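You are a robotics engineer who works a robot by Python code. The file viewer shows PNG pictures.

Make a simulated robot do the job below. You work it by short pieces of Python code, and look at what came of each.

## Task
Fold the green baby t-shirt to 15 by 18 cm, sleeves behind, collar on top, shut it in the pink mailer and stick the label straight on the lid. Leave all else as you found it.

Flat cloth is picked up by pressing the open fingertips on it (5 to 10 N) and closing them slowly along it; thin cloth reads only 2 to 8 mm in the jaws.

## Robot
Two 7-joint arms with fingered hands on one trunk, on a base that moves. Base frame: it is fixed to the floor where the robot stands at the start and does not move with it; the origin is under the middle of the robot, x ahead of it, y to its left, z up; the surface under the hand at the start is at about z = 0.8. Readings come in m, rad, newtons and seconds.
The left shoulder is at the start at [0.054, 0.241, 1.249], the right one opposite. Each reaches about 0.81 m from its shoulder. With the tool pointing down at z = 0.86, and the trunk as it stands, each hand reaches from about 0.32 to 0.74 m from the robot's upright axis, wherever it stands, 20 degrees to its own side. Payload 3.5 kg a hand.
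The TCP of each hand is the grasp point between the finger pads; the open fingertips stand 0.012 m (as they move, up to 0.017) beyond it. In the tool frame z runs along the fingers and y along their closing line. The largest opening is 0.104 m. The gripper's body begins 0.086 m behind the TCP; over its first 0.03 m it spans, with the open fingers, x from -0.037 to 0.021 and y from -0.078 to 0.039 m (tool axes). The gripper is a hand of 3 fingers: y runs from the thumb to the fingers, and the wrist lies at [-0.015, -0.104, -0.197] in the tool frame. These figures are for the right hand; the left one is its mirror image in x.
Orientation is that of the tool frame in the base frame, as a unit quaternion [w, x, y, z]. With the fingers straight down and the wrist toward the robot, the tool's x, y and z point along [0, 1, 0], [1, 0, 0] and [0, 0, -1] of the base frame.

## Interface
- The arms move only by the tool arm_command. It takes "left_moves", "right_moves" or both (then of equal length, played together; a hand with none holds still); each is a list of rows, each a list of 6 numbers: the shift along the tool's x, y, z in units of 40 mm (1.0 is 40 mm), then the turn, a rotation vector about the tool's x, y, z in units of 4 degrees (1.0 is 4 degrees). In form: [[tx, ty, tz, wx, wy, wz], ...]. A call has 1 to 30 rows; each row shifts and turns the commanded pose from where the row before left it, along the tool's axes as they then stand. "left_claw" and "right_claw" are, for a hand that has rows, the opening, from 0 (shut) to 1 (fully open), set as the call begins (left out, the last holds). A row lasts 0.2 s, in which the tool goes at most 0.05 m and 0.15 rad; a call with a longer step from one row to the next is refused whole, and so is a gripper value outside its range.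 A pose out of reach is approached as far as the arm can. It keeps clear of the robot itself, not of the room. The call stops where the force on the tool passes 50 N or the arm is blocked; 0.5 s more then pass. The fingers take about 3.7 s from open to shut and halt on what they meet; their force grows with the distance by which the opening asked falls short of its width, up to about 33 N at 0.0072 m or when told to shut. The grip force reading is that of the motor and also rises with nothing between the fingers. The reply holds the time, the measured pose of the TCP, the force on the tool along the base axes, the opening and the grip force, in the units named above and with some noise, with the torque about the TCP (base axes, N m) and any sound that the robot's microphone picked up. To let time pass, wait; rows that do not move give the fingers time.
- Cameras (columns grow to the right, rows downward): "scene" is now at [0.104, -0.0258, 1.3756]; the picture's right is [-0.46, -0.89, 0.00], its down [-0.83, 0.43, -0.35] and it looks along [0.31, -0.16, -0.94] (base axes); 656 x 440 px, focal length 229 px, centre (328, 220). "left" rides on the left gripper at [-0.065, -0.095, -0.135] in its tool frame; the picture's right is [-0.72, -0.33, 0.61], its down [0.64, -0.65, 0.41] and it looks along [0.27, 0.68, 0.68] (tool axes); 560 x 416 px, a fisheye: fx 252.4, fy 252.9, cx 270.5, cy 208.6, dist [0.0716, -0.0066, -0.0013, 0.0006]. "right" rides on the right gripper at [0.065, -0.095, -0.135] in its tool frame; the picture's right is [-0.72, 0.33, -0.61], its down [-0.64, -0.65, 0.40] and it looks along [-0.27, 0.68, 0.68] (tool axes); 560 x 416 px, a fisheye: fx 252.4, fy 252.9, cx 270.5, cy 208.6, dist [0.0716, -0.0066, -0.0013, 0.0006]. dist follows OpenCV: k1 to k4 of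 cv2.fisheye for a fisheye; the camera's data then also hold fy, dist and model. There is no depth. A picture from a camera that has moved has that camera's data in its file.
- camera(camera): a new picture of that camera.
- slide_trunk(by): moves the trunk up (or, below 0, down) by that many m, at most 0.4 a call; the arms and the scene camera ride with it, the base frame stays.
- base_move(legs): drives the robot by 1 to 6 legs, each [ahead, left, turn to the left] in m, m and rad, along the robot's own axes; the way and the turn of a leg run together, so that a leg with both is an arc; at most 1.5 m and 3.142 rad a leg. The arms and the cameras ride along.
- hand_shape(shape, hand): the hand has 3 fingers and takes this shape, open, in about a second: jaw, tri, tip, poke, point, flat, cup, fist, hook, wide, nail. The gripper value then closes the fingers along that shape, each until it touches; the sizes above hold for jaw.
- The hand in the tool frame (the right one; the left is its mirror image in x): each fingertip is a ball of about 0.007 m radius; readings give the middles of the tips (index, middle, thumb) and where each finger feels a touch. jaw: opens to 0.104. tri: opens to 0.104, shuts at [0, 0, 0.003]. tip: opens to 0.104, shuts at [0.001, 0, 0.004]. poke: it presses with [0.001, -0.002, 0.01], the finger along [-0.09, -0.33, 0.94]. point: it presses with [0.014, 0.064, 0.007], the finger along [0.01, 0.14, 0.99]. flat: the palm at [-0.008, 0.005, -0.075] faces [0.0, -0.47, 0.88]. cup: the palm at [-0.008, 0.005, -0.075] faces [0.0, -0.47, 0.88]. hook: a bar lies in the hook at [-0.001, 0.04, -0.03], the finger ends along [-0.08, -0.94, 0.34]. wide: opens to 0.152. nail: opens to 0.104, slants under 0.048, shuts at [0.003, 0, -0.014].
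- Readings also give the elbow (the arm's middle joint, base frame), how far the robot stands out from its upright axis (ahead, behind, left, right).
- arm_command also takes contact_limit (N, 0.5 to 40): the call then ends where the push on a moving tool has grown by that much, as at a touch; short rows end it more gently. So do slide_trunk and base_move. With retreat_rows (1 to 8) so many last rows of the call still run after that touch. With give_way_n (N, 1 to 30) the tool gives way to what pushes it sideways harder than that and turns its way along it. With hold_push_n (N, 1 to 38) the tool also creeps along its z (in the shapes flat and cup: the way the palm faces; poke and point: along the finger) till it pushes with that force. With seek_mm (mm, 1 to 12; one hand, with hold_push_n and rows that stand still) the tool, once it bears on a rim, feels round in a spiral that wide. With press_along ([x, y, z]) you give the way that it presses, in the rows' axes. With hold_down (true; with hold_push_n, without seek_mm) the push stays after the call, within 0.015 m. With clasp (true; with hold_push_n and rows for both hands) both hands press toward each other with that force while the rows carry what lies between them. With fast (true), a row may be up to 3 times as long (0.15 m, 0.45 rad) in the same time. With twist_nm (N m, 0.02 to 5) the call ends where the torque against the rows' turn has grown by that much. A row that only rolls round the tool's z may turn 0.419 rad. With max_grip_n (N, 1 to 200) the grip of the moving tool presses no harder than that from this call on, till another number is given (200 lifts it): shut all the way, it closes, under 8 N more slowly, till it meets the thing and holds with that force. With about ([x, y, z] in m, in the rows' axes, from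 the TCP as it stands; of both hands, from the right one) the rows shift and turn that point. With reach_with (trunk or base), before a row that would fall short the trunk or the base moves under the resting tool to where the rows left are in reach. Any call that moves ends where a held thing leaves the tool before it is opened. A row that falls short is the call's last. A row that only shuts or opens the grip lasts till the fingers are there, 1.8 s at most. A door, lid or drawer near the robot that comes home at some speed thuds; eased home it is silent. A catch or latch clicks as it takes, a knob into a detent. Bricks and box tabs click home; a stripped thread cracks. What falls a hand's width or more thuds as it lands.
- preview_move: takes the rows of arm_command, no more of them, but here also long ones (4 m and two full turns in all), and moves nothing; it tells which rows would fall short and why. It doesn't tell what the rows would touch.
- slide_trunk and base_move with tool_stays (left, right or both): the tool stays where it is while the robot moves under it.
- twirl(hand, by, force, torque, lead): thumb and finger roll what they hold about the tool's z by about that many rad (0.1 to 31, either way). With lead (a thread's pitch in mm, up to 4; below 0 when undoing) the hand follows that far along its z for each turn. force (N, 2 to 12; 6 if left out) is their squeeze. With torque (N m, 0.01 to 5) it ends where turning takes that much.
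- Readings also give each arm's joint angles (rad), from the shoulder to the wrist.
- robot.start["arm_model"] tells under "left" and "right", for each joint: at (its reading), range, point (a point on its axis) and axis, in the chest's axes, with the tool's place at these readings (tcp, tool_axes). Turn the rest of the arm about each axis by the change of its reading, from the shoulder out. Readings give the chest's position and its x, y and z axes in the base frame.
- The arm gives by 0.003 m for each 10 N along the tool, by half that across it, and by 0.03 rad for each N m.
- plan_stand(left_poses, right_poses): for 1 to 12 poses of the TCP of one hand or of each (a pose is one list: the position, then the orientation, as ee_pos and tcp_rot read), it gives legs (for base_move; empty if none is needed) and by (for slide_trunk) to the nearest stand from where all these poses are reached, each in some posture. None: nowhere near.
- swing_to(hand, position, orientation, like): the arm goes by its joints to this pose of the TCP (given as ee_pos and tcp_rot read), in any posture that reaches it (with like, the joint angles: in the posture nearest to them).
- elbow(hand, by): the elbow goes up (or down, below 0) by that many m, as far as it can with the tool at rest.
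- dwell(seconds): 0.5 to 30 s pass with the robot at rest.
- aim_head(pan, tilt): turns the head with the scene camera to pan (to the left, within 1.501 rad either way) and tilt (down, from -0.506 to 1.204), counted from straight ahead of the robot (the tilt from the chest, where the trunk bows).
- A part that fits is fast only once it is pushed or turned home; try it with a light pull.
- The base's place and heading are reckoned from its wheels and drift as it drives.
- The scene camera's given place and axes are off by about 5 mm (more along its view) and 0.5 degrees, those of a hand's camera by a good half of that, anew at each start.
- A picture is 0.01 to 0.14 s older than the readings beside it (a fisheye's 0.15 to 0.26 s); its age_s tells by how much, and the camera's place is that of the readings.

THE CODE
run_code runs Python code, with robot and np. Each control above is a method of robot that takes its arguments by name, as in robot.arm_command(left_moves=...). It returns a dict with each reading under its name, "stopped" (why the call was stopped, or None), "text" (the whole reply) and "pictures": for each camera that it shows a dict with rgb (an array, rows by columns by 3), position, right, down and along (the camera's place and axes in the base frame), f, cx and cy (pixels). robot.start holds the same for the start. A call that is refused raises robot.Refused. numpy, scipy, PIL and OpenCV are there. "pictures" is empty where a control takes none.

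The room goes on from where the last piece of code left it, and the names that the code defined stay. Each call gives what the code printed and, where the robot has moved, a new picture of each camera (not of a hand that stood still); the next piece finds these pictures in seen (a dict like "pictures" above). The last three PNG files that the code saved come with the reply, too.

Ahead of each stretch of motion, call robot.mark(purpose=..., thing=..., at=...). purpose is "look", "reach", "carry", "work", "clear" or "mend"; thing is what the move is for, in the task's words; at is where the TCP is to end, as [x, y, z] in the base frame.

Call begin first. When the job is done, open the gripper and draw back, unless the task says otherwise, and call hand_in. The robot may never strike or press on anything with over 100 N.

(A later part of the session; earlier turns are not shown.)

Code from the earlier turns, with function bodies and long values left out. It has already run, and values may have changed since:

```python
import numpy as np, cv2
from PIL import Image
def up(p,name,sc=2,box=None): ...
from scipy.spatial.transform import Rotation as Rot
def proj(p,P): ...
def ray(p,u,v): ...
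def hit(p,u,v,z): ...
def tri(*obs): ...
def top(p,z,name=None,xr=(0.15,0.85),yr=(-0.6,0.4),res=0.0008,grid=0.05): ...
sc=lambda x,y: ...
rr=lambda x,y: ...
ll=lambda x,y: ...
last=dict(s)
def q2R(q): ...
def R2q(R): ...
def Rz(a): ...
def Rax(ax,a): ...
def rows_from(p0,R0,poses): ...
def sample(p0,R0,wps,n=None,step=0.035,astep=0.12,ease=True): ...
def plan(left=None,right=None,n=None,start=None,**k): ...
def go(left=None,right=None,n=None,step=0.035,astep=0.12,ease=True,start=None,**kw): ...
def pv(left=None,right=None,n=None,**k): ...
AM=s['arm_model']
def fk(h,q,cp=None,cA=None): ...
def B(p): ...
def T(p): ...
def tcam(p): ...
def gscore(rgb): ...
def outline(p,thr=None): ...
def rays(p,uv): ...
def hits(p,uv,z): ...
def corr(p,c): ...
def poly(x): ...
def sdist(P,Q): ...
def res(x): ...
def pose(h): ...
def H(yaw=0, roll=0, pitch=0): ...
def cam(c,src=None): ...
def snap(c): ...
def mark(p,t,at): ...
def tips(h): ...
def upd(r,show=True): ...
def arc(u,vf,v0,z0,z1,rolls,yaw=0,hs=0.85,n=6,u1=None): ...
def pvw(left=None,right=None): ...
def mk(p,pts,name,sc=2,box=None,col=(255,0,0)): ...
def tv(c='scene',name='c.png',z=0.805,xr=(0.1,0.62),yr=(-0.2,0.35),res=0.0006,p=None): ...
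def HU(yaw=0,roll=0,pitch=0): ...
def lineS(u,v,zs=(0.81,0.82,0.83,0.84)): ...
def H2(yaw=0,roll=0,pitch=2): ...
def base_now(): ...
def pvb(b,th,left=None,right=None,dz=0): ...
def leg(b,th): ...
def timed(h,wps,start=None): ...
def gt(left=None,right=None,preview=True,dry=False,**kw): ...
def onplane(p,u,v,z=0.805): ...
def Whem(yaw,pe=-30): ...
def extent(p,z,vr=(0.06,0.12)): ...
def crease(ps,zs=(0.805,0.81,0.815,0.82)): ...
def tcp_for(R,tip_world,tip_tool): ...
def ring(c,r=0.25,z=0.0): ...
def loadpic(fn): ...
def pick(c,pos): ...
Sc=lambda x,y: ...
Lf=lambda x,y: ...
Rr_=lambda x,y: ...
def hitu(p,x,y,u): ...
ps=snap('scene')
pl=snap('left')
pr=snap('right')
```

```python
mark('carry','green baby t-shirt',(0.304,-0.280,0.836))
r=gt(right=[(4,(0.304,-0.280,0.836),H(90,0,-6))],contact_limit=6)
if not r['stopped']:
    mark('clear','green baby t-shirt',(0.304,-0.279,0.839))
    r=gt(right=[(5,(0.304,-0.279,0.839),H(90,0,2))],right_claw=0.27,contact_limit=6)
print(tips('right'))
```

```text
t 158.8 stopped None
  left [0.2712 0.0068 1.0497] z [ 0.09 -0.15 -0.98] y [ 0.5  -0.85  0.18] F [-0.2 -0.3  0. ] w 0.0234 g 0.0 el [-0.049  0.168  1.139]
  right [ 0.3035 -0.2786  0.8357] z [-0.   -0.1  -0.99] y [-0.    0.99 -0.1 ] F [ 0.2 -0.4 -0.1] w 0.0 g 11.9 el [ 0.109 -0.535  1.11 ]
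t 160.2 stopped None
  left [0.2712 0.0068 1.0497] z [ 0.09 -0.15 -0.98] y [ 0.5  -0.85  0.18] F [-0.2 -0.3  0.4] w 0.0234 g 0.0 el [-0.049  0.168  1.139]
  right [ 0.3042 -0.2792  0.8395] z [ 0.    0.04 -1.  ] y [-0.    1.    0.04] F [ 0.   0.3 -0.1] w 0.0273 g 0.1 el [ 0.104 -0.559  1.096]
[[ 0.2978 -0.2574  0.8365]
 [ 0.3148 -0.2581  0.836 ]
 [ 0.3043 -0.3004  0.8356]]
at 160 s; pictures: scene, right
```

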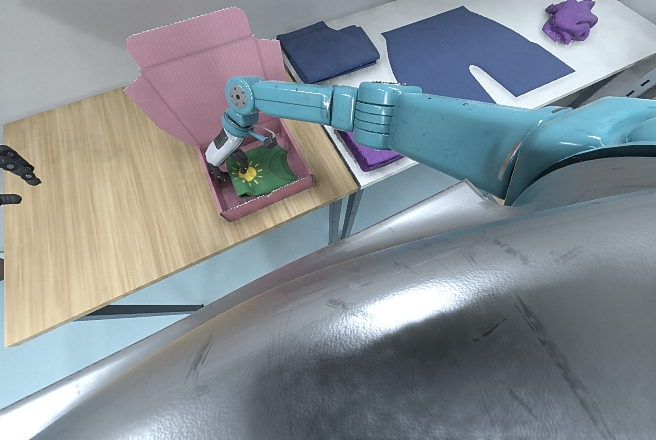

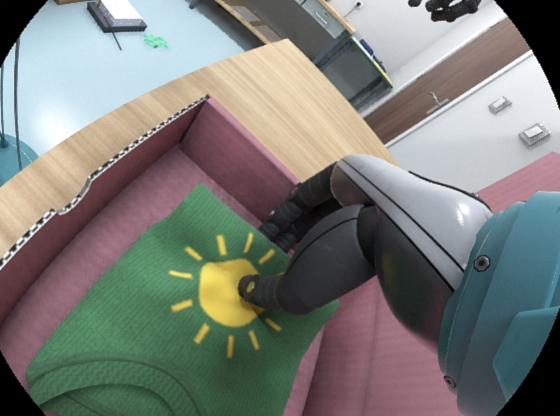

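```python
from scipy.optimize import least_squares
QB=np.array([T(e) for e in np.eye(3)]).T   # base->table rotation
def chest_t(db=(0,0,0)):
    return T(last['chest position'])+np.array(db), QB@np.array(last['chest axes']).T
def fkt(h,q,db=(0,0,0)):
    cp,cA=chest_t(db); return fk(h,q,cp,cA)
def ik(h,p,R,q0,db=(0,0,0),w=0.002):
    rg=np.array(AM[h]['range']);q0=np.clip(q0,rg[:,0]+.06,rg[:,1]-.06)
    def res(q):
        a,b,_=fkt(h,q,db); return np.r_[a-p,0.15*Rot.from_matrix(b@R.T).as_rotvec(),w*(q-q0)]
    o=least_squares(res,q0,bounds=(rg[:,0]+.05,rg[:,1]-.05)); return o.x,np.linalg.norm(o.fun[:6])
def qnow(h): return np.array(last[h+'_joint angles'])
for h in('left','right'): print(fkt(h,qnow(h))[0],pose(h)[0])
HU0,HZ0=0.414,0.858
def lidT(lam):
    Rl=Rax([0,1,0],-lam); c=np.array([HU0,0,HZ0]); return Rl,c
def wingpose(h,phi,lam=0,opt='B',rho=45,alpha=0,a=0.034,s=0.175):
    sg=1 if h=='left' else -1; cv=-0.229 if h=='left' else -0.452
    f=np.radians(phi); w=np.array([-np.sin(f),sg*np.cos(f),0]); p=np.array([HU0,cv,HZ0+s])+a*w
    f=np.radians(phi-alpha); w=np.array([-np.sin(f),sg*np.cos(f),0]); n=np.array([-np.cos(f),-sg*np.sin(f),0])
    y=n if opt=='B' else -n; z=-np.cos(np.radians(rho))*np.array([0,0,1.])-np.sin(np.radians(rho))*w
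    R=np.stack([np.cross(y,z),y,z],1); Rl,c=lidT(lam); return Rl@(p-c)+c,Rl@R
print(lidT(90)[0]@[0,0,1])
np.set_printoptions(precision=3,suppress=True,linewidth=200)
for opt in 'AB':
  for rho in (30,60,90):
    for h in('right','left'):
        q=qnow(h);print(opt,rho,h)
        seq=[(120,15),(90,5),(60,0),(30,-8),(0,-15)] if opt=='B' else [(0,-15),(30,-8),(60,0),(90,5),(120,15)]
        for phi,al in seq:
            p,R=wingpose(h,phi,0,opt,rho,al); q,e=ik(h,p,R,q); pts=fkt(h,q)[2]
            print('   ',phi,'err %.3f'%e,q.round(2),'el',pts[3].round(2),'wr',pts[6].round(2))
```

```text
[0.2714 0.0071 1.0499] [0.2712 0.0068 1.0497]
[ 0.3043 -0.2796  0.8392] [ 0.3042 -0.2792  0.8395]
[-1.  0.  0.]
A 30 right
    0 err 0.000 [ 0.84  0.32 -0.37  1.61  0.51 -1.38  0.87] el [ 0.06 -0.66  1.06] wr [ 0.32 -0.55  1.16]
    30 err 0.000 [ 0.77  0.21 -0.43  1.77  0.09 -1.59  1.28] el [ 0.05 -0.62  1.04] wr [ 0.29 -0.51  1.16]
    60 err 0.000 [ 0.79  0.07 -0.53  1.74 -0.26 -1.82  1.59] el [ 0.06 -0.58  1.04] wr [ 0.27 -0.45  1.16]
    90 err 0.000 [ 0.84 -0.23 -0.47  1.46 -0.69 -1.96  1.82] el [ 0.06 -0.49  1.05] wr [ 0.28 -0.39  1.16]
    120 err 0.019 [ 0.93 -0.35 -0.41  1.16 -0.82 -1.96  2.13] el [ 0.07 -0.46  1.08] wr [ 0.31 -0.35  1.15]
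A 30 left
    0 err 0.000 [ 0.85  0.27 -0.38  1.6   0.47 -1.39  0.88] el [ 0.06 -0.02  1.05] wr [ 0.32 -0.13  1.16]
    30 err 0.000 [ 0.78  0.17 -0.45  1.75  0.05 -1.6   1.28] el [ 0.05 -0.05  1.04] wr [ 0.29 -0.17  1.16]
    60 err 0.000 [ 0.8   0.02 -0.55  1.7  -0.29 -1.82  1.6 ] el [ 0.06 -0.1   1.04] wr [ 0.27 -0.23  1.16]
    90 err 0.000 [ 0.86 -0.26 -0.49  1.4  -0.69 -1.96  1.85] el [ 0.06 -0.18  1.06] wr [ 0.28 -0.29  1.16]
    120 err 0.023 [ 0.96 -0.35 -0.47  1.11 -0.74 -1.96  2.19] el [ 0.07 -0.21  1.09] wr [ 0.31 -0.32  1.15]
A 60 right
    0 err 0.000 [ 0.6   0.26 -0.08  1.59  0.84 -1.03  0.72] el [ 0.01 -0.65  1.01] wr [ 0.31 -0.6   1.1 ]
    30 err 0.000 [ 0.41 -0.03 -0.02  1.9   0.15 -1.07  1.08] el [-0.03 -0.56  0.97] wr [ 0.25 -0.55  1.1 ]
    60 err 0.000 [ 0.32 -0.33 -0.11  1.95 -0.54 -1.04  1.39] el [-0.07 -0.47  0.98] wr [ 0.23 -0.48  1.1 ]
    90 err 0.000 [ 0.43 -0.35 -0.38  1.69 -1.12 -1.35  2.05] el [-0.04 -0.46  1.  ] wr [ 0.23 -0.39  1.1 ]
    120 err 0.000 [ 0.73 -0.35 -0.55  1.24 -1.13 -1.79  2.48] el [ 0.03 -0.45  1.04] wr [ 0.27 -0.33  1.1 ]
A 60 left
    0 err 0.000 [ 0.6   0.22 -0.1   1.59  0.79 -1.03  0.74] el [ 0.01 -0.03  1.01] wr [ 0.31 -0.08  1.1 ]
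    30 err 0.000 [ 0.42 -0.07 -0.05  1.89  0.11 -1.07  1.09] el [-0.03 -0.11  0.97] wr [ 0.25 -0.13  1.1 ]
    60 err 0.000 [ 0.32 -0.35 -0.15  1.92 -0.59 -1.03  1.43] el [-0.07 -0.2   0.98] wr [ 0.23 -0.2   1.1 ]
    90 err 0.000 [ 0.46 -0.35 -0.43  1.64 -1.12 -1.4   2.1 ] el [-0.03 -0.21  1.  ] wr [ 0.23 -0.29  1.1 ]
    120 err 0.000 [ 0.78 -0.35 -0.63  1.17 -1.05 -1.84  2.55] el [ 0.04 -0.21  1.05] wr [ 0.27 -0.35  1.1 ]
A 90 right
    0 err 0.000 [ 0.63  0.61 -0.62  1.37  2.36 -0.3  -0.03] el [-0.   -0.73  1.04] wr [ 0.31 -0.62  1.02]
    30 err 0.000 [ 0.47  0.6  -0.69  1.73  2.45  0.4  -0.2 ] el [-0.04 -0.73  1.02] wr [ 0.25 -0.56  1.02]
    60 err 0.000 [ 0.39  0.34 -0.68  1.8   2.22  0.89 -0.3 ] el [-0.05 -0.66  0.98] wr [ 0.22 -0.48  1.02]
    90 err 0.000 [ 0.46 -0.   -0.74  1.55  1.88  1.33 -0.26] el [-0.03 -0.55  0.98] wr [ 0.22 -0.39  1.02]
    120 err 0.000 [ 0.66 -0.28 -0.71  1.06  1.73  1.66 -0.09] el [ 0.01 -0.47  1.02] wr [ 0.25 -0.33  1.02]
A 90 left
    0 err 0.000 [ 0.57  0.48 -0.47  1.38  1.99 -0.36  0.21] el [-0.01  0.04  1.02] wr [ 0.31 -0.07  1.02]
    30 err 0.000 [ 0.52  0.59 -0.76  1.72  2.42  0.45 -0.15] el [-0.03  0.06  1.02] wr [ 0.25 -0.12  1.02]
    60 err 0.000 [ 0.43  0.33 -0.76  1.78  2.21  0.94 -0.27] el [-0.04 -0.01  0.98] wr [ 0.22 -0.2   1.02]
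    90 err 0.000 [ 0.5  -0.02 -0.8   1.5   1.9   1.39 -0.23] el [-0.02 -0.12  0.98] wr [ 0.22 -0.29  1.02]
    120 err 0.000 [ 0.7  -0.31 -0.76  0.98  1.78  1.7  -0.05] el [ 0.02 -0.2   1.03] wr [ 0.25 -0.35  1.02]
B 30 right
    120 err 0.000 [ 1.2   0.56 -1.03  1.64  1.03 -1.06 -0.55] el [ 0.09 -0.71  1.14] wr [ 0.3  -0.49  1.17]
    90 err 0.000 [ 1.17  0.59 -0.92  1.51  1.4  -1.11 -1.14] el [ 0.08 -0.72  1.14] wr [ 0.32 -0.53  1.17]
    60 err 0.000 [ 1.24  0.48 -0.83  1.13  1.68 -1.43 -1.8 ] el [ 0.1  -0.69  1.15] wr [ 0.37 -0.56  1.17]
    30 err 0.002 [ 1.52  0.16 -0.88  0.24  1.67 -1.78 -2.53] el [ 0.14 -0.6   1.23] wr [ 0.41 -0.58  1.17]
    0 err 0.039 [ 1.56  0.12 -0.96  0.2   1.61 -1.84 -2.87] el [ 0.15 -0.59  1.24] wr [ 0.41 -0.57  1.18]
B 30 left
    120 err 0.000 [ 1.05  0.4  -0.78  1.63  0.87 -1.23 -0.65] el [0.09 0.01 1.1 ] wr [ 0.3  -0.19  1.17]
    90 err 0.000 [ 1.05  0.44 -0.69  1.5   1.22 -1.27 -1.16] el [0.08 0.02 1.11] wr [ 0.32 -0.15  1.17]
    60 err 0.000 [ 1.16  0.36 -0.63  1.12  1.49 -1.53 -1.78] el [0.11 0.   1.13] wr [ 0.37 -0.12  1.17]
    30 err 0.002 [ 1.51  0.11 -0.68  0.24  1.48 -1.79 -2.51] el [ 0.14 -0.08  1.23] wr [ 0.41 -0.11  1.17]
    0 err 0.039 [ 1.55  0.08 -0.75  0.2   1.42 -1.85 -2.85] el [ 0.15 -0.09  1.24] wr [ 0.41 -0.11  1.18]
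B 60 right
    120 err 0.000 [ 0.75  0.47 -0.76  1.92  0.3  -0.97 -0.69] el [ 0.03 -0.69  1.04] wr [ 0.25 -0.47  1.12]
    90 err 0.000 [ 0.81  0.69 -0.77  1.84  0.99 -0.7  -1.23] el [ 0.02 -0.75  1.08] wr [ 0.26 -0.53  1.12]
    60 err 0.000 [ 0.83  0.57 -0.51  1.47  1.68 -1.11 -2.15] el [ 0.04 -0.72  1.07] wr [ 0.31 -0.59  1.12]
    30 err 0.000 [ 1.12  0.4  -0.53  0.82  1.82 -1.61 -2.66] el [ 0.1  -0.68  1.13] wr [ 0.38 -0.62  1.12]
    0 err 0.039 [ 1.33  0.26 -0.45  0.43  1.58 -1.85 -2.95] el [ 0.13 -0.64  1.18] wr [ 0.4  -0.62  1.14]
B 60 left
    120 err 0.000 [ 0.72  0.38 -0.72  1.9   0.27 -1.01 -0.76] el [0.03 0.   1.03] wr [ 0.25 -0.21  1.12]
    90 err 0.000 [ 0.78  0.6  -0.71  1.83  0.93 -0.77 -1.25] el [0.02 0.06 1.06] wr [ 0.26 -0.15  1.12]
    60 err 0.000 [ 0.82  0.51 -0.48  1.48  1.6  -1.14 -2.12] el [0.04 0.04 1.06] wr [ 0.31 -0.09  1.12]
    30 err 0.000 [ 1.11  0.36 -0.48  0.84  1.76 -1.61 -2.64] el [0.1  0.   1.12] wr [ 0.38 -0.06  1.12]
    0 err 0.038 [ 1.33  0.22 -0.45  0.41  1.57 -1.83 -2.95] el [ 0.13 -0.04  1.18] wr [ 0.4  -0.06  1.14]
B 90 right
    120 err 0.000 [ 0.26  0.06 -0.34  1.87  0.12 -0.43 -1.57] el [-0.08 -0.58  0.96] wr [ 0.22 -0.46  1.05]
    90 err 0.000 [ 0.57  0.69 -0.78  1.81  0.57 -0.1  -1.33] el [-0.03 -0.75  1.04] wr [ 0.23 -0.54  1.05]
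    60 err 0.000 [ 1.13  0.86 -1.43  1.43  0.14  0.64 -0.54] el [ 0.03 -0.78  1.14] wr [ 0.29 -0.61  1.05]
    30 err 0.000 [ 1.29  0.55 -1.56  0.67 -0.    1.44 -0.37] el [ 0.1  -0.71  1.15] wr [ 0.36 -0.65  1.05]
    0 err 0.047 [ 1.36  0.32 -1.62  0.2  -0.09  1.79 -0.36] el [ 0.12 -0.64  1.16] wr [ 0.38 -0.65  1.07]
B 90 left
    120 err 0.000 [ 0.28  0.05 -0.4   1.85  0.01 -0.43 -1.46] el [-0.08 -0.09  0.96] wr [ 0.22 -0.22  1.05]
    90 err 0.000 [ 0.58  0.64 -0.79  1.81  0.46 -0.13 -1.24] el [-0.02  0.07  1.04] wr [ 0.23 -0.14  1.05]
    60 err 0.000 [ 1.11  0.83 -1.41  1.44  0.11  0.6  -0.53] el [0.04 0.11 1.14] wr [ 0.29 -0.07  1.05]
    30 err 0.000 [ 1.28  0.53 -1.53  0.7  -0.03  1.39 -0.36] el [0.1  0.04 1.15] wr [ 0.36 -0.03  1.05]
    0 err 0.046 [ 1.36  0.29 -1.62  0.2  -0.08  1.77 -0.36] el [ 0.13 -0.03  1.16] wr [ 0.38 -0.03  1.07]
at 160 s; pictures: none, as the robot has not moved
```

```python
mark('clear','green baby t-shirt',(0.305,-0.40,1.02))
p_,R_=wingpose('right',90,0,'B',20,0)
r=gt(right=[(3,(0.304,-0.277,0.872),H(90,0,6)),(6,(0.304,-0.305,0.95),H(90,0,4)),(10,(0.305,-0.40,1.02),R_)])
```

```text
t 162.7 stopped None
  left [0.271 0.007 1.049] z [ 0.09 -0.15 -0.98] y [ 0.5  -0.85  0.18] F [-0.4 -0.1  0.1] w 0.0234 g 0.1 el [-0.049  0.168  1.138]
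  right [ 0.305 -0.4    1.02 ] z [ 0.34 -0.   -0.94] y [ 0.  1. -0.] F [ 0.  -0.2 -1.3] w 0.0271 g 0.0 el [ 0.089 -0.727  1.164]
at 163 s; pictures: scene, right
```

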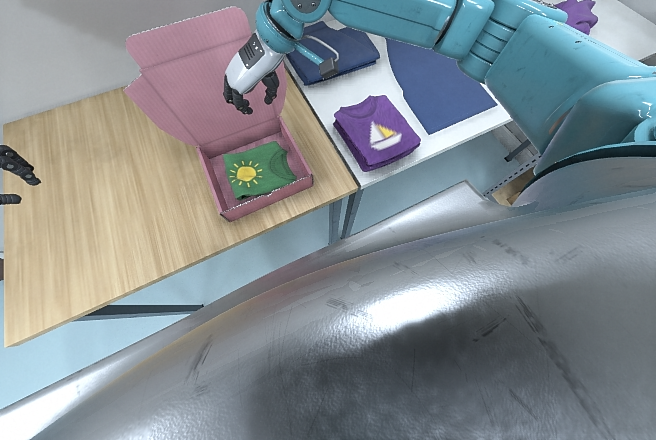

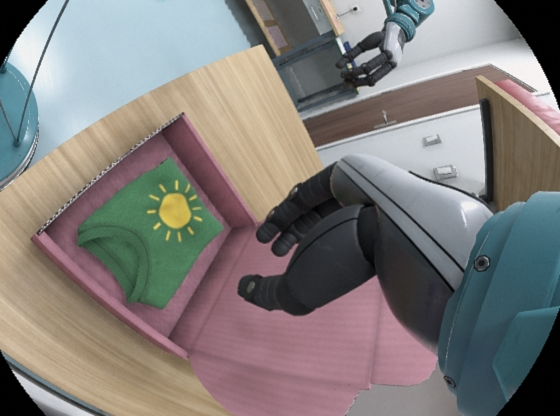

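```python
ps=snap('scene'); pl=snap('left'); pr=snap('right')
up(pr,'a.png',2); up(pl,'b.png',4,(260,40,460,240)); tv('right','c.png',0.822,(0.17,0.45),(-0.5,-0.18),0.0004,p=pr)
```

```text
at 163 s; pictures: a.png, b.png, c.png
```

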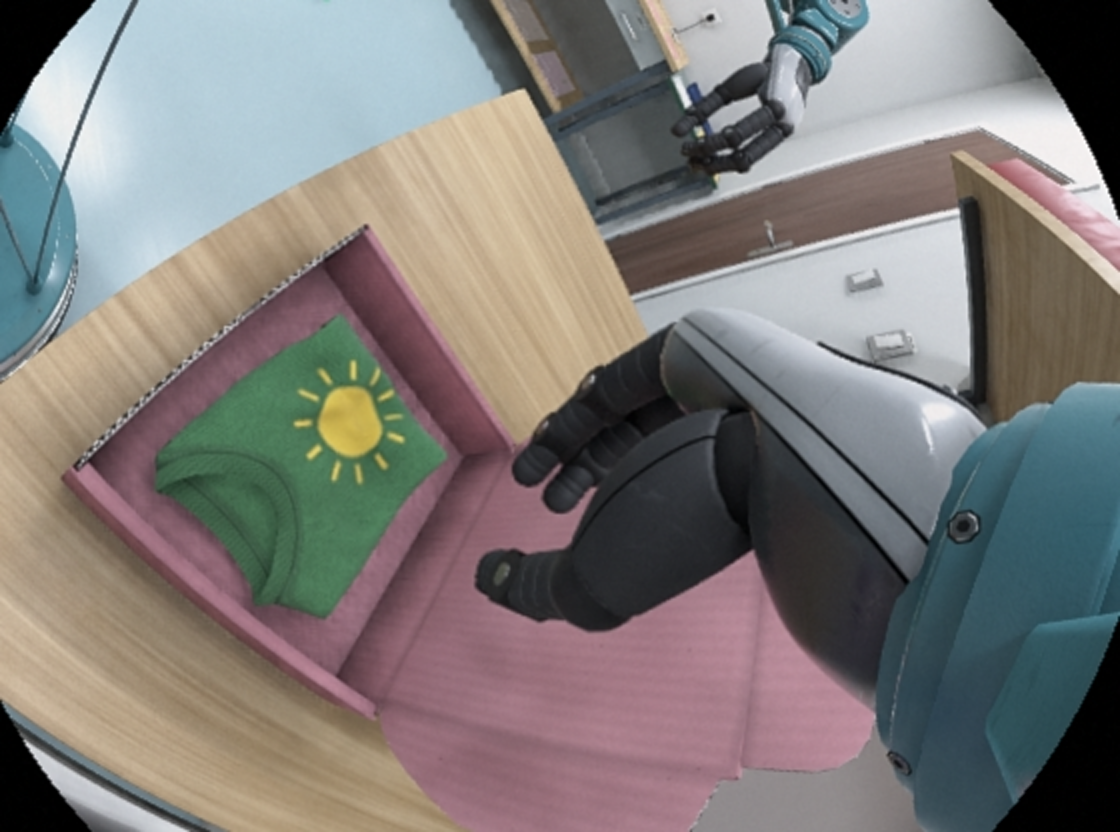

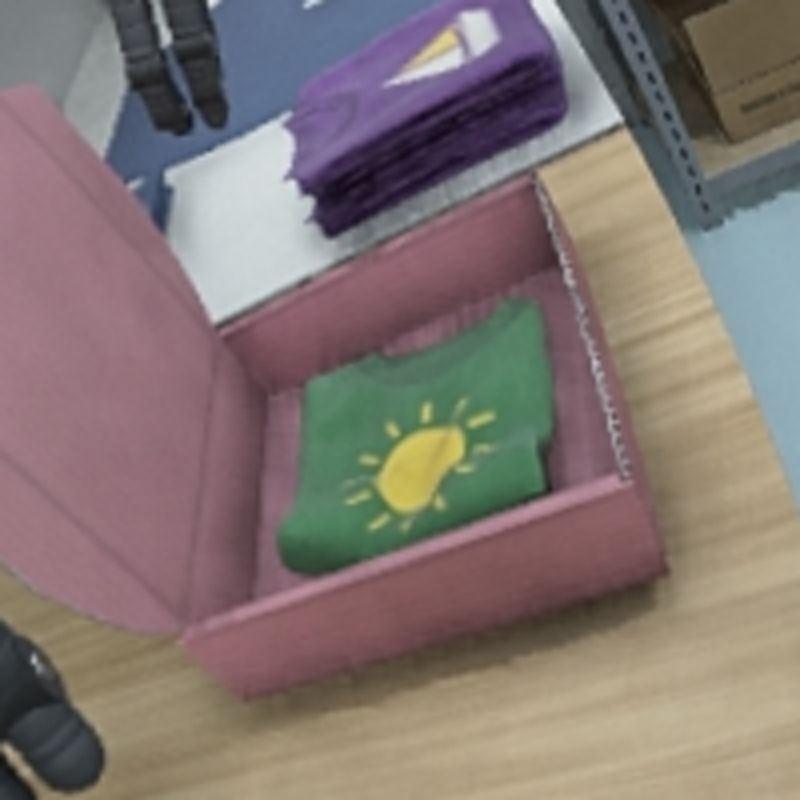

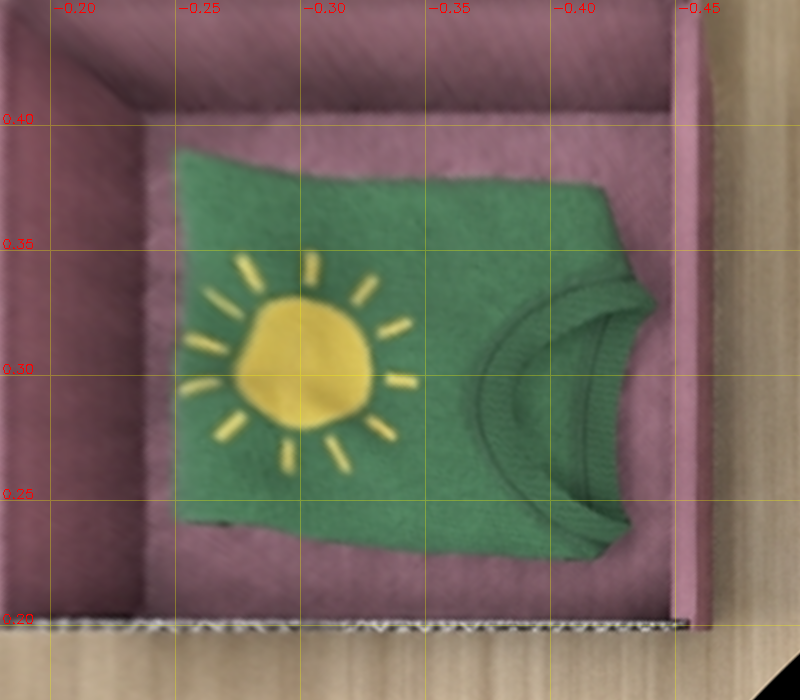

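```python
S5=dict(scene=ps,left=pl,right=pr)
up(ps,'a.png',8,(195,125,320,225))
def drawm(p,segs,name,sc=2,box=None):
    im=cv2.resize(p['rgb'],None,fx=sc,fy=sc,interpolation=cv2.INTER_CUBIC)
    for sg in segs:
        sg=np.array(sg,float);P=np.concatenate([np.linspace(sg[i],sg[i+1],12) for i in range(len(sg)-1)])
        uv=(proj(p,P)+.5)*sc-.5
        cv2.polylines(im,[np.round(uv*16).astype(np.int32)],False,(0,255,255),1,cv2.LINE_AA,4)
    if box: im=im[box[1]*sc:box[3]*sc,box[0]*sc:box[2]*sc]
    Image.fromarray(im).save(name)
def boxmodel(lam=0,pl_=0,pr_=0,psi=0,d=(0,0,0),hinge=True):
    segs=[[(0.196,-0.216,.862),(0.415,-0.216,.862),(0.415,-0.465,.862),(0.196,-0.465,.862),(0.196,-0.216,.862)]]
    Rl,c=lidT(lam);L=[[(HU0,-0.229,HZ0),(HU0,-0.229,1.074),(HU0,-0.452,1.074),(HU0,-0.452,HZ0)]]
    for cv,sg,ph in((-0.229,1,pl_),(-0.452,-1,pr_)):
        w=np.array([-np.sin(np.radians(ph)),sg*np.cos(np.radians(ph)),0])
        L.append([np.array([HU0,cv,z])+a*w for a,z in((0,1.067),(0.05,1.051),(0.05,0.97))])
    t=np.array([-np.sin(np.radians(psi)),0,np.cos(np.radians(psi))])
    L.append([np.array([HU0,v,1.074])+a*t for v,a in((-0.229,0),(-0.238,0.052),(-0.443,0.052),(-0.452,0))])
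    segs+=[[Rl@(np.array(x)-c)+c for x in s_] for s_ in L]
    return [np.array(s_)+np.array(d) for s_ in segs]
drawm(pr,boxmodel(),'b.png',2); drawm(pl,boxmodel(),'c.png',3,(170,10,470,250))
for nm,a,b in (('crease far',(445/2,457/2),(260+281/4,40+535/4)),('crease near',(341/2,316/2),(260+547/4,40+470/4)),('shoulder far',(327/2,617/2),(260+306/4,40+379/4)),('collar near',(158/2,488/2),(260+513/4,40+298/4)),('collar far',(256/2,604/2),(260+372/4,40+355/4))):
    print(nm,tri((pr,*a),(pl,*b)))
```

```text
crease far (array([ 0.37 , -0.275,  0.848]), [2.1, 1.6])
crease near (array([ 0.237, -0.264,  0.837]), [3.6, 2.9])
shoulder far (array([ 0.37 , -0.421,  0.828]), [2.4, 1.3])
collar near (array([ 0.239, -0.428,  0.813]), [2.6, 1.3])
collar far (array([ 0.332, -0.44 ,  0.809]), [1.9, 1.0])
at 163 s; pictures: a.png, b.png, c.png
```

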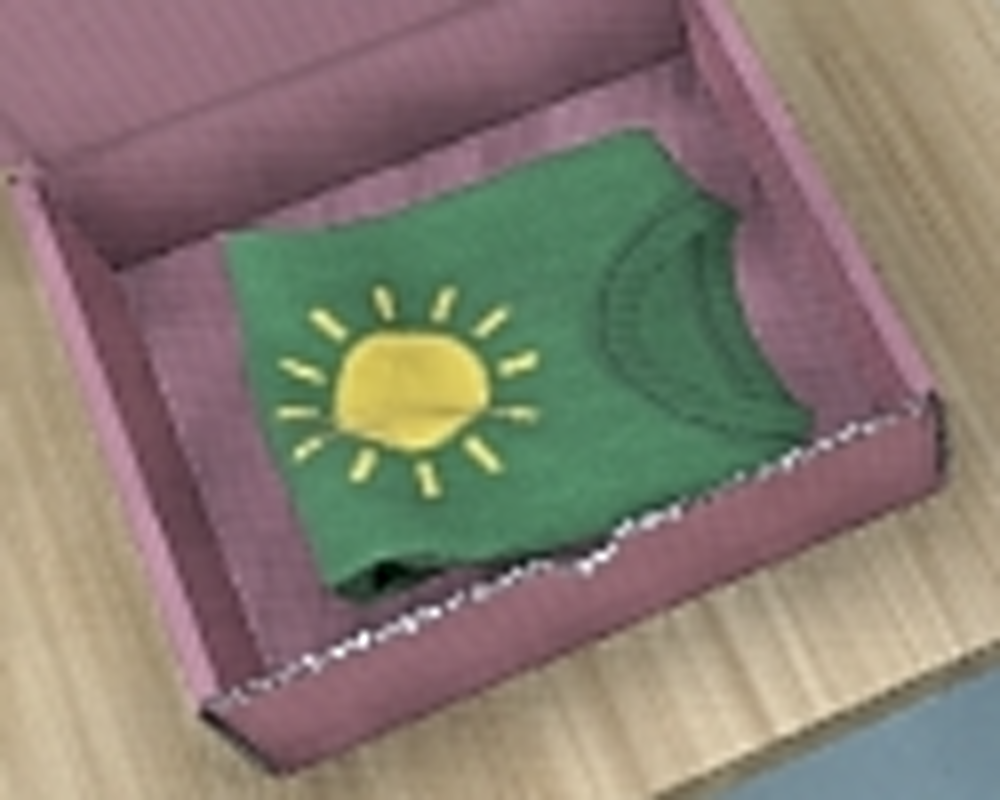

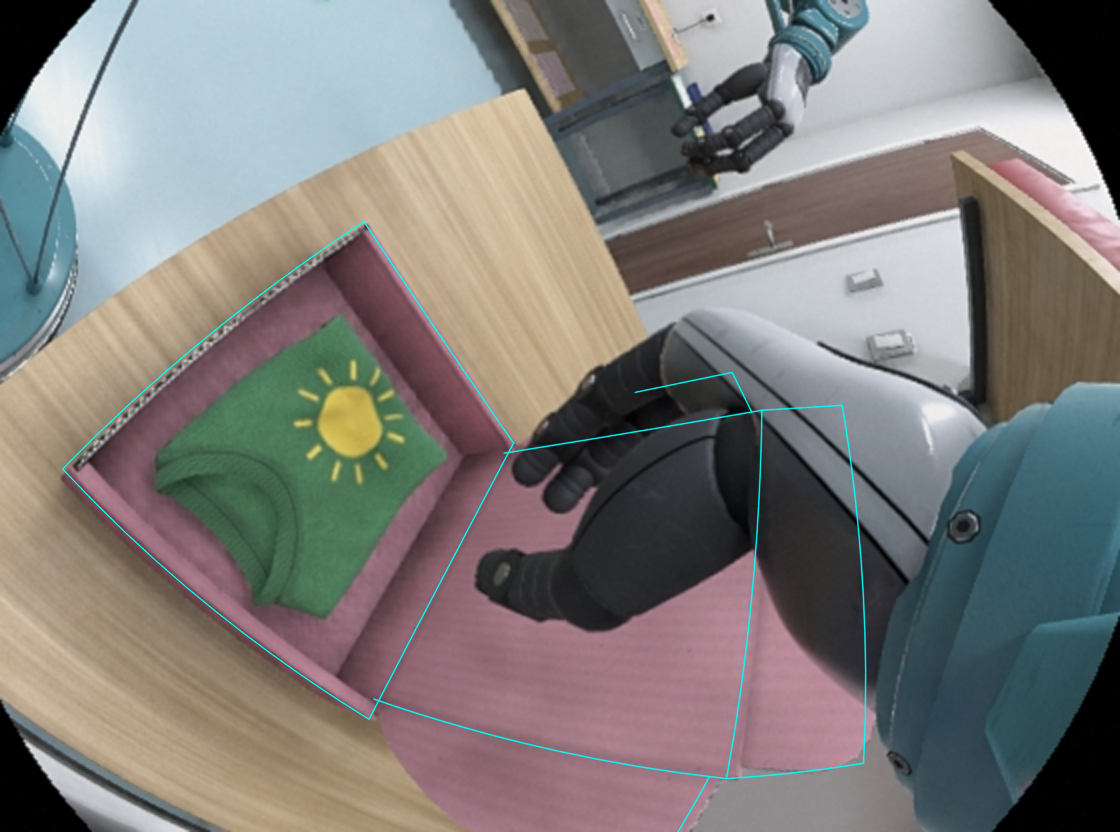

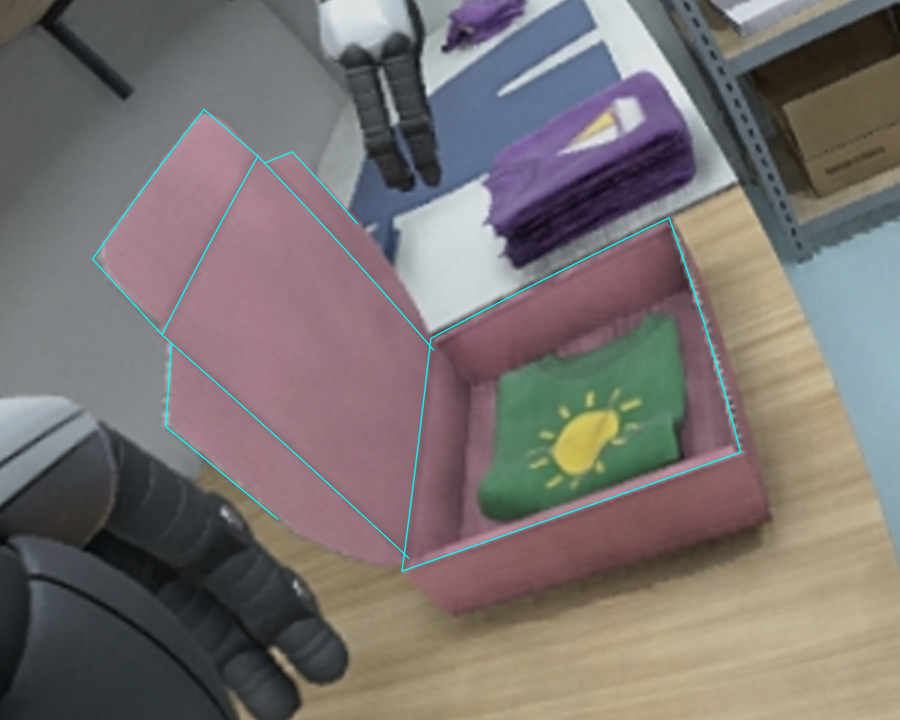

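```python
for nm,(x,y),z in (('crease far',(225,237),.84),('crease mid',(255,400),.828),('crease near',(328,590),.828),('far edge mid',(480,182),.822),('far shoulder',(645,130),.824),('collar far',(740,213),.81),('collar near',(815,415),.812),('near edge',(500,562),.82)):
    print(nm,hit(ps,195+(x+.5)/8-.5,125+(y+.5)/8-.5,z))
for h in('right','left'):
    q=qnow(h);print(h)
    for phi,al in [(130,20),(90,5),(60,-5),(30,-15),(0,-25)]:
        p,R=wingpose(h,phi,0,'B',55,al,s=0.165); q,e=ik(h,p,R,q,db=(0.06,-0.01,0)); pts=fkt(h,q,(0.06,-0.01,0))[2]
        cp=p+R@np.array([0.065 if h=='right' else -0.065,-0.095,-0.135])
        print('   ',phi,p,'err %.3f'%e,q.round(2),'el',pts[3].round(2),'wr',pts[6].round(2),'cam',cp.round(3))
```

```text
crease far [ 0.378 -0.271  0.84 ]
crease mid [ 0.32  -0.258  0.828]
crease near [ 0.239 -0.257  0.828]
far edge mid [ 0.376 -0.359  0.822]
far shoulder [ 0.369 -0.421  0.824]
collar far [ 0.33 -0.44  0.81]
collar near [ 0.237 -0.43   0.812]
near edge [ 0.228 -0.311  0.82 ]
right
    130 [ 0.388 -0.43   1.023] err 0.000 [ 0.96  0.6  -1.13  2.1   0.19 -1.15 -0.19] el [ 0.11 -0.73  1.09] wr [ 0.25 -0.46  1.12] cam [ 0.217 -0.469  1.047]
    90 [ 0.38  -0.452  1.023] err 0.000 [ 1.12  0.91 -1.27  2.06  0.77 -0.56 -0.66] el [ 0.08 -0.8   1.15] wr [ 0.27 -0.53  1.12] cam [ 0.241 -0.56   1.047]
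    60 [ 0.385 -0.469  1.023] err 0.000 [ 0.92  0.88 -0.91  1.82  1.71 -0.74 -1.81] el [ 0.07 -0.8   1.12] wr [ 0.31 -0.58  1.12] cam [ 0.291 -0.618  1.047]
    30 [ 0.397 -0.481  1.023] err 0.000 [ 0.99  0.72 -0.81  1.42  2.02 -1.21 -2.34] el [ 0.1  -0.77  1.12] wr [ 0.36 -0.61  1.12] cam [ 0.36  -0.653  1.047]
    0 [ 0.414 -0.486  1.023] err 0.000 [ 1.23  0.46 -0.87  0.8   2.05 -1.7  -2.75] el [ 0.17 -0.7   1.15] wr [ 0.43 -0.62  1.12] cam [ 0.438 -0.66   1.047]
left
    130 [ 0.388 -0.251  1.023] err 0.000 [ 0.66  0.42 -0.76  2.1   0.17 -1.21 -0.56] el [0.07 0.   1.02] wr [ 0.25 -0.22  1.12] cam [ 0.217 -0.212  1.047]
    90 [ 0.38  -0.229  1.023] err 0.000 [ 0.69  0.72 -0.7   2.06  0.89 -0.85 -1.08] el [0.05 0.08 1.06] wr [ 0.27 -0.15  1.12] cam [ 0.241 -0.121  1.047]
    60 [ 0.385 -0.212  1.023] err 0.000 [ 0.69  0.69 -0.53  1.81  1.52 -1.01 -1.81] el [0.06 0.08 1.06] wr [ 0.31 -0.1   1.12] cam [ 0.291 -0.063  1.047]
    30 [ 0.397 -0.2    1.023] err 0.000 [ 0.86  0.58 -0.51  1.41  1.79 -1.4  -2.28] el [0.1  0.05 1.08] wr [ 0.36 -0.07  1.12] cam [ 0.36  -0.028  1.047]
    0 [ 0.414 -0.195  1.023] err 0.000 [ 1.17  0.39 -0.59  0.79  1.81 -1.81 -2.72] el [ 0.16 -0.    1.13] wr [ 0.43 -0.06  1.12] cam [ 0.438 -0.021  1.047]
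at 163 s; pictures: none, as the robot has not moved
```

```python
WS=0.165
def prew(h,out=0.045,al=-25):
    p,R=wingpose(h,0,0,'B',55,al,s=WS); sg=1 if h=='left' else -1
    return p+np.array([-0.004,sg*out,0.01]),R
mark('reach','pink mailer',prew('right')[0])
r=upd(robot.base_move(legs=[leg((-0.150,-0.340),0)]))
print(base_now())
Rr=wingpose('right',70,0,'B',35,0)[1]; Rl_=wingpose('left',70,0,'B',35,0)[1]
L=[(6,(0.365,-0.07,1.05),wingpose('left',62,0,'B',35,0)[1]),(13,*prew('left'))]
Rw=[(6,(0.362,-0.525,1.035),wingpose('right',62,0,'B',35,0)[1]),(13,*prew('right'))]
r=gt(left=L,right=Rw,left_claw=0.42,right_claw=0.42,max_grip_n=9)
```

```text
t 163.9 stopped None
  left [ 0.334 -0.001  1.049] z [ 0.09 -0.15 -0.98] y [ 0.49 -0.85  0.18] F [-0.2 -0.1  0.2] w 0.0234 g 0.1 el [0.014 0.161 1.138]
  right [ 0.366 -0.408  1.019] z [ 0.34 -0.   -0.94] y [ 0.01  1.   -0.  ] F [ 0.2 -0.7 -1.1] w 0.0271 g 0.1 el [ 0.148 -0.735  1.164]
(array([-0.149, -0.337,  0.   ]), -0.1610993991716665)
Traceback (most recent call last):
  File "code77", line 11, in <module>
    r=gt(left=L,right=Rw,left_claw=0.42,right_claw=0.42,max_grip_n=9)
  File "code27", line 13, in gt
    assert a<=0.05 and b<=0.15,(k,a,b,np.linalg.norm(A[:,:3],axis=1).argmax(),np.linalg.norm(A[:,3:],axis=1).argmax())
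           ^^^^^^^^^^^^^^^^^^^
AssertionError: ('left_moves', 0.017722298447550508, 0.1886687576086826, 8, 3)
at 164 s; pictures: scene, right, left
```

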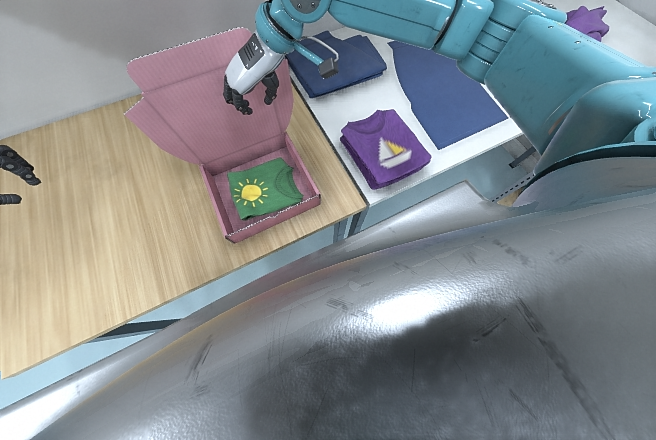

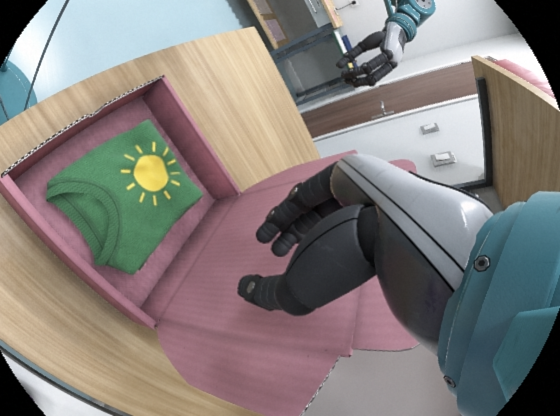

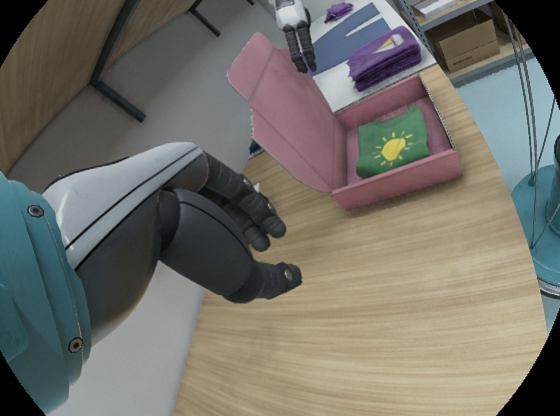

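```python
L=[(8,(0.37,-0.08,1.05),wingpose('left',62,0,'B',35,0)[1]),(14,*prew('left'))]
Rw=[(7,(0.368,-0.525,1.035),wingpose('right',62,0,'B',35,0)[1]),(14,*prew('right'))]
r=gt(left=L,right=Rw,left_claw=0.42,right_claw=0.42,max_grip_n=9)
ps=snap('scene'); pl=snap('left'); pr=snap('right')
drawm(ps,boxmodel(),'a.png',4,(90,0,370,260));drawm(pl,boxmodel(),'b.png',2); drawm(pr,boxmodel(),'c.png',2)
print(tips('left'),tips('right'))
```

```text
t 167.3 stopped None
  left [ 0.409 -0.15   1.033] z [ 0.35 -0.74 -0.57] y [-0.91 -0.42 -0.  ] F [ 0.1 -1.7  1.5] w 0.0428 g 0.2 el [0.161 0.017 1.138]
  right [ 0.409 -0.531  1.034] z [ 0.35  0.74 -0.57] y [-0.91  0.42 -0.01] F [-1.  -1.7  0. ] w 0.0415 g 0.1 el [ 0.159 -0.715  1.16 ]
[[ 0.384 -0.161  1.025]
 [ 0.387 -0.171  1.04 ]
 [ 0.436 -0.14   1.032]] [[ 0.383 -0.519  1.027]
 [ 0.386 -0.51   1.041]
 [ 0.437 -0.542  1.033]]
at 167 s; pictures: scene, right, left, a.png, b.png, c.png
```

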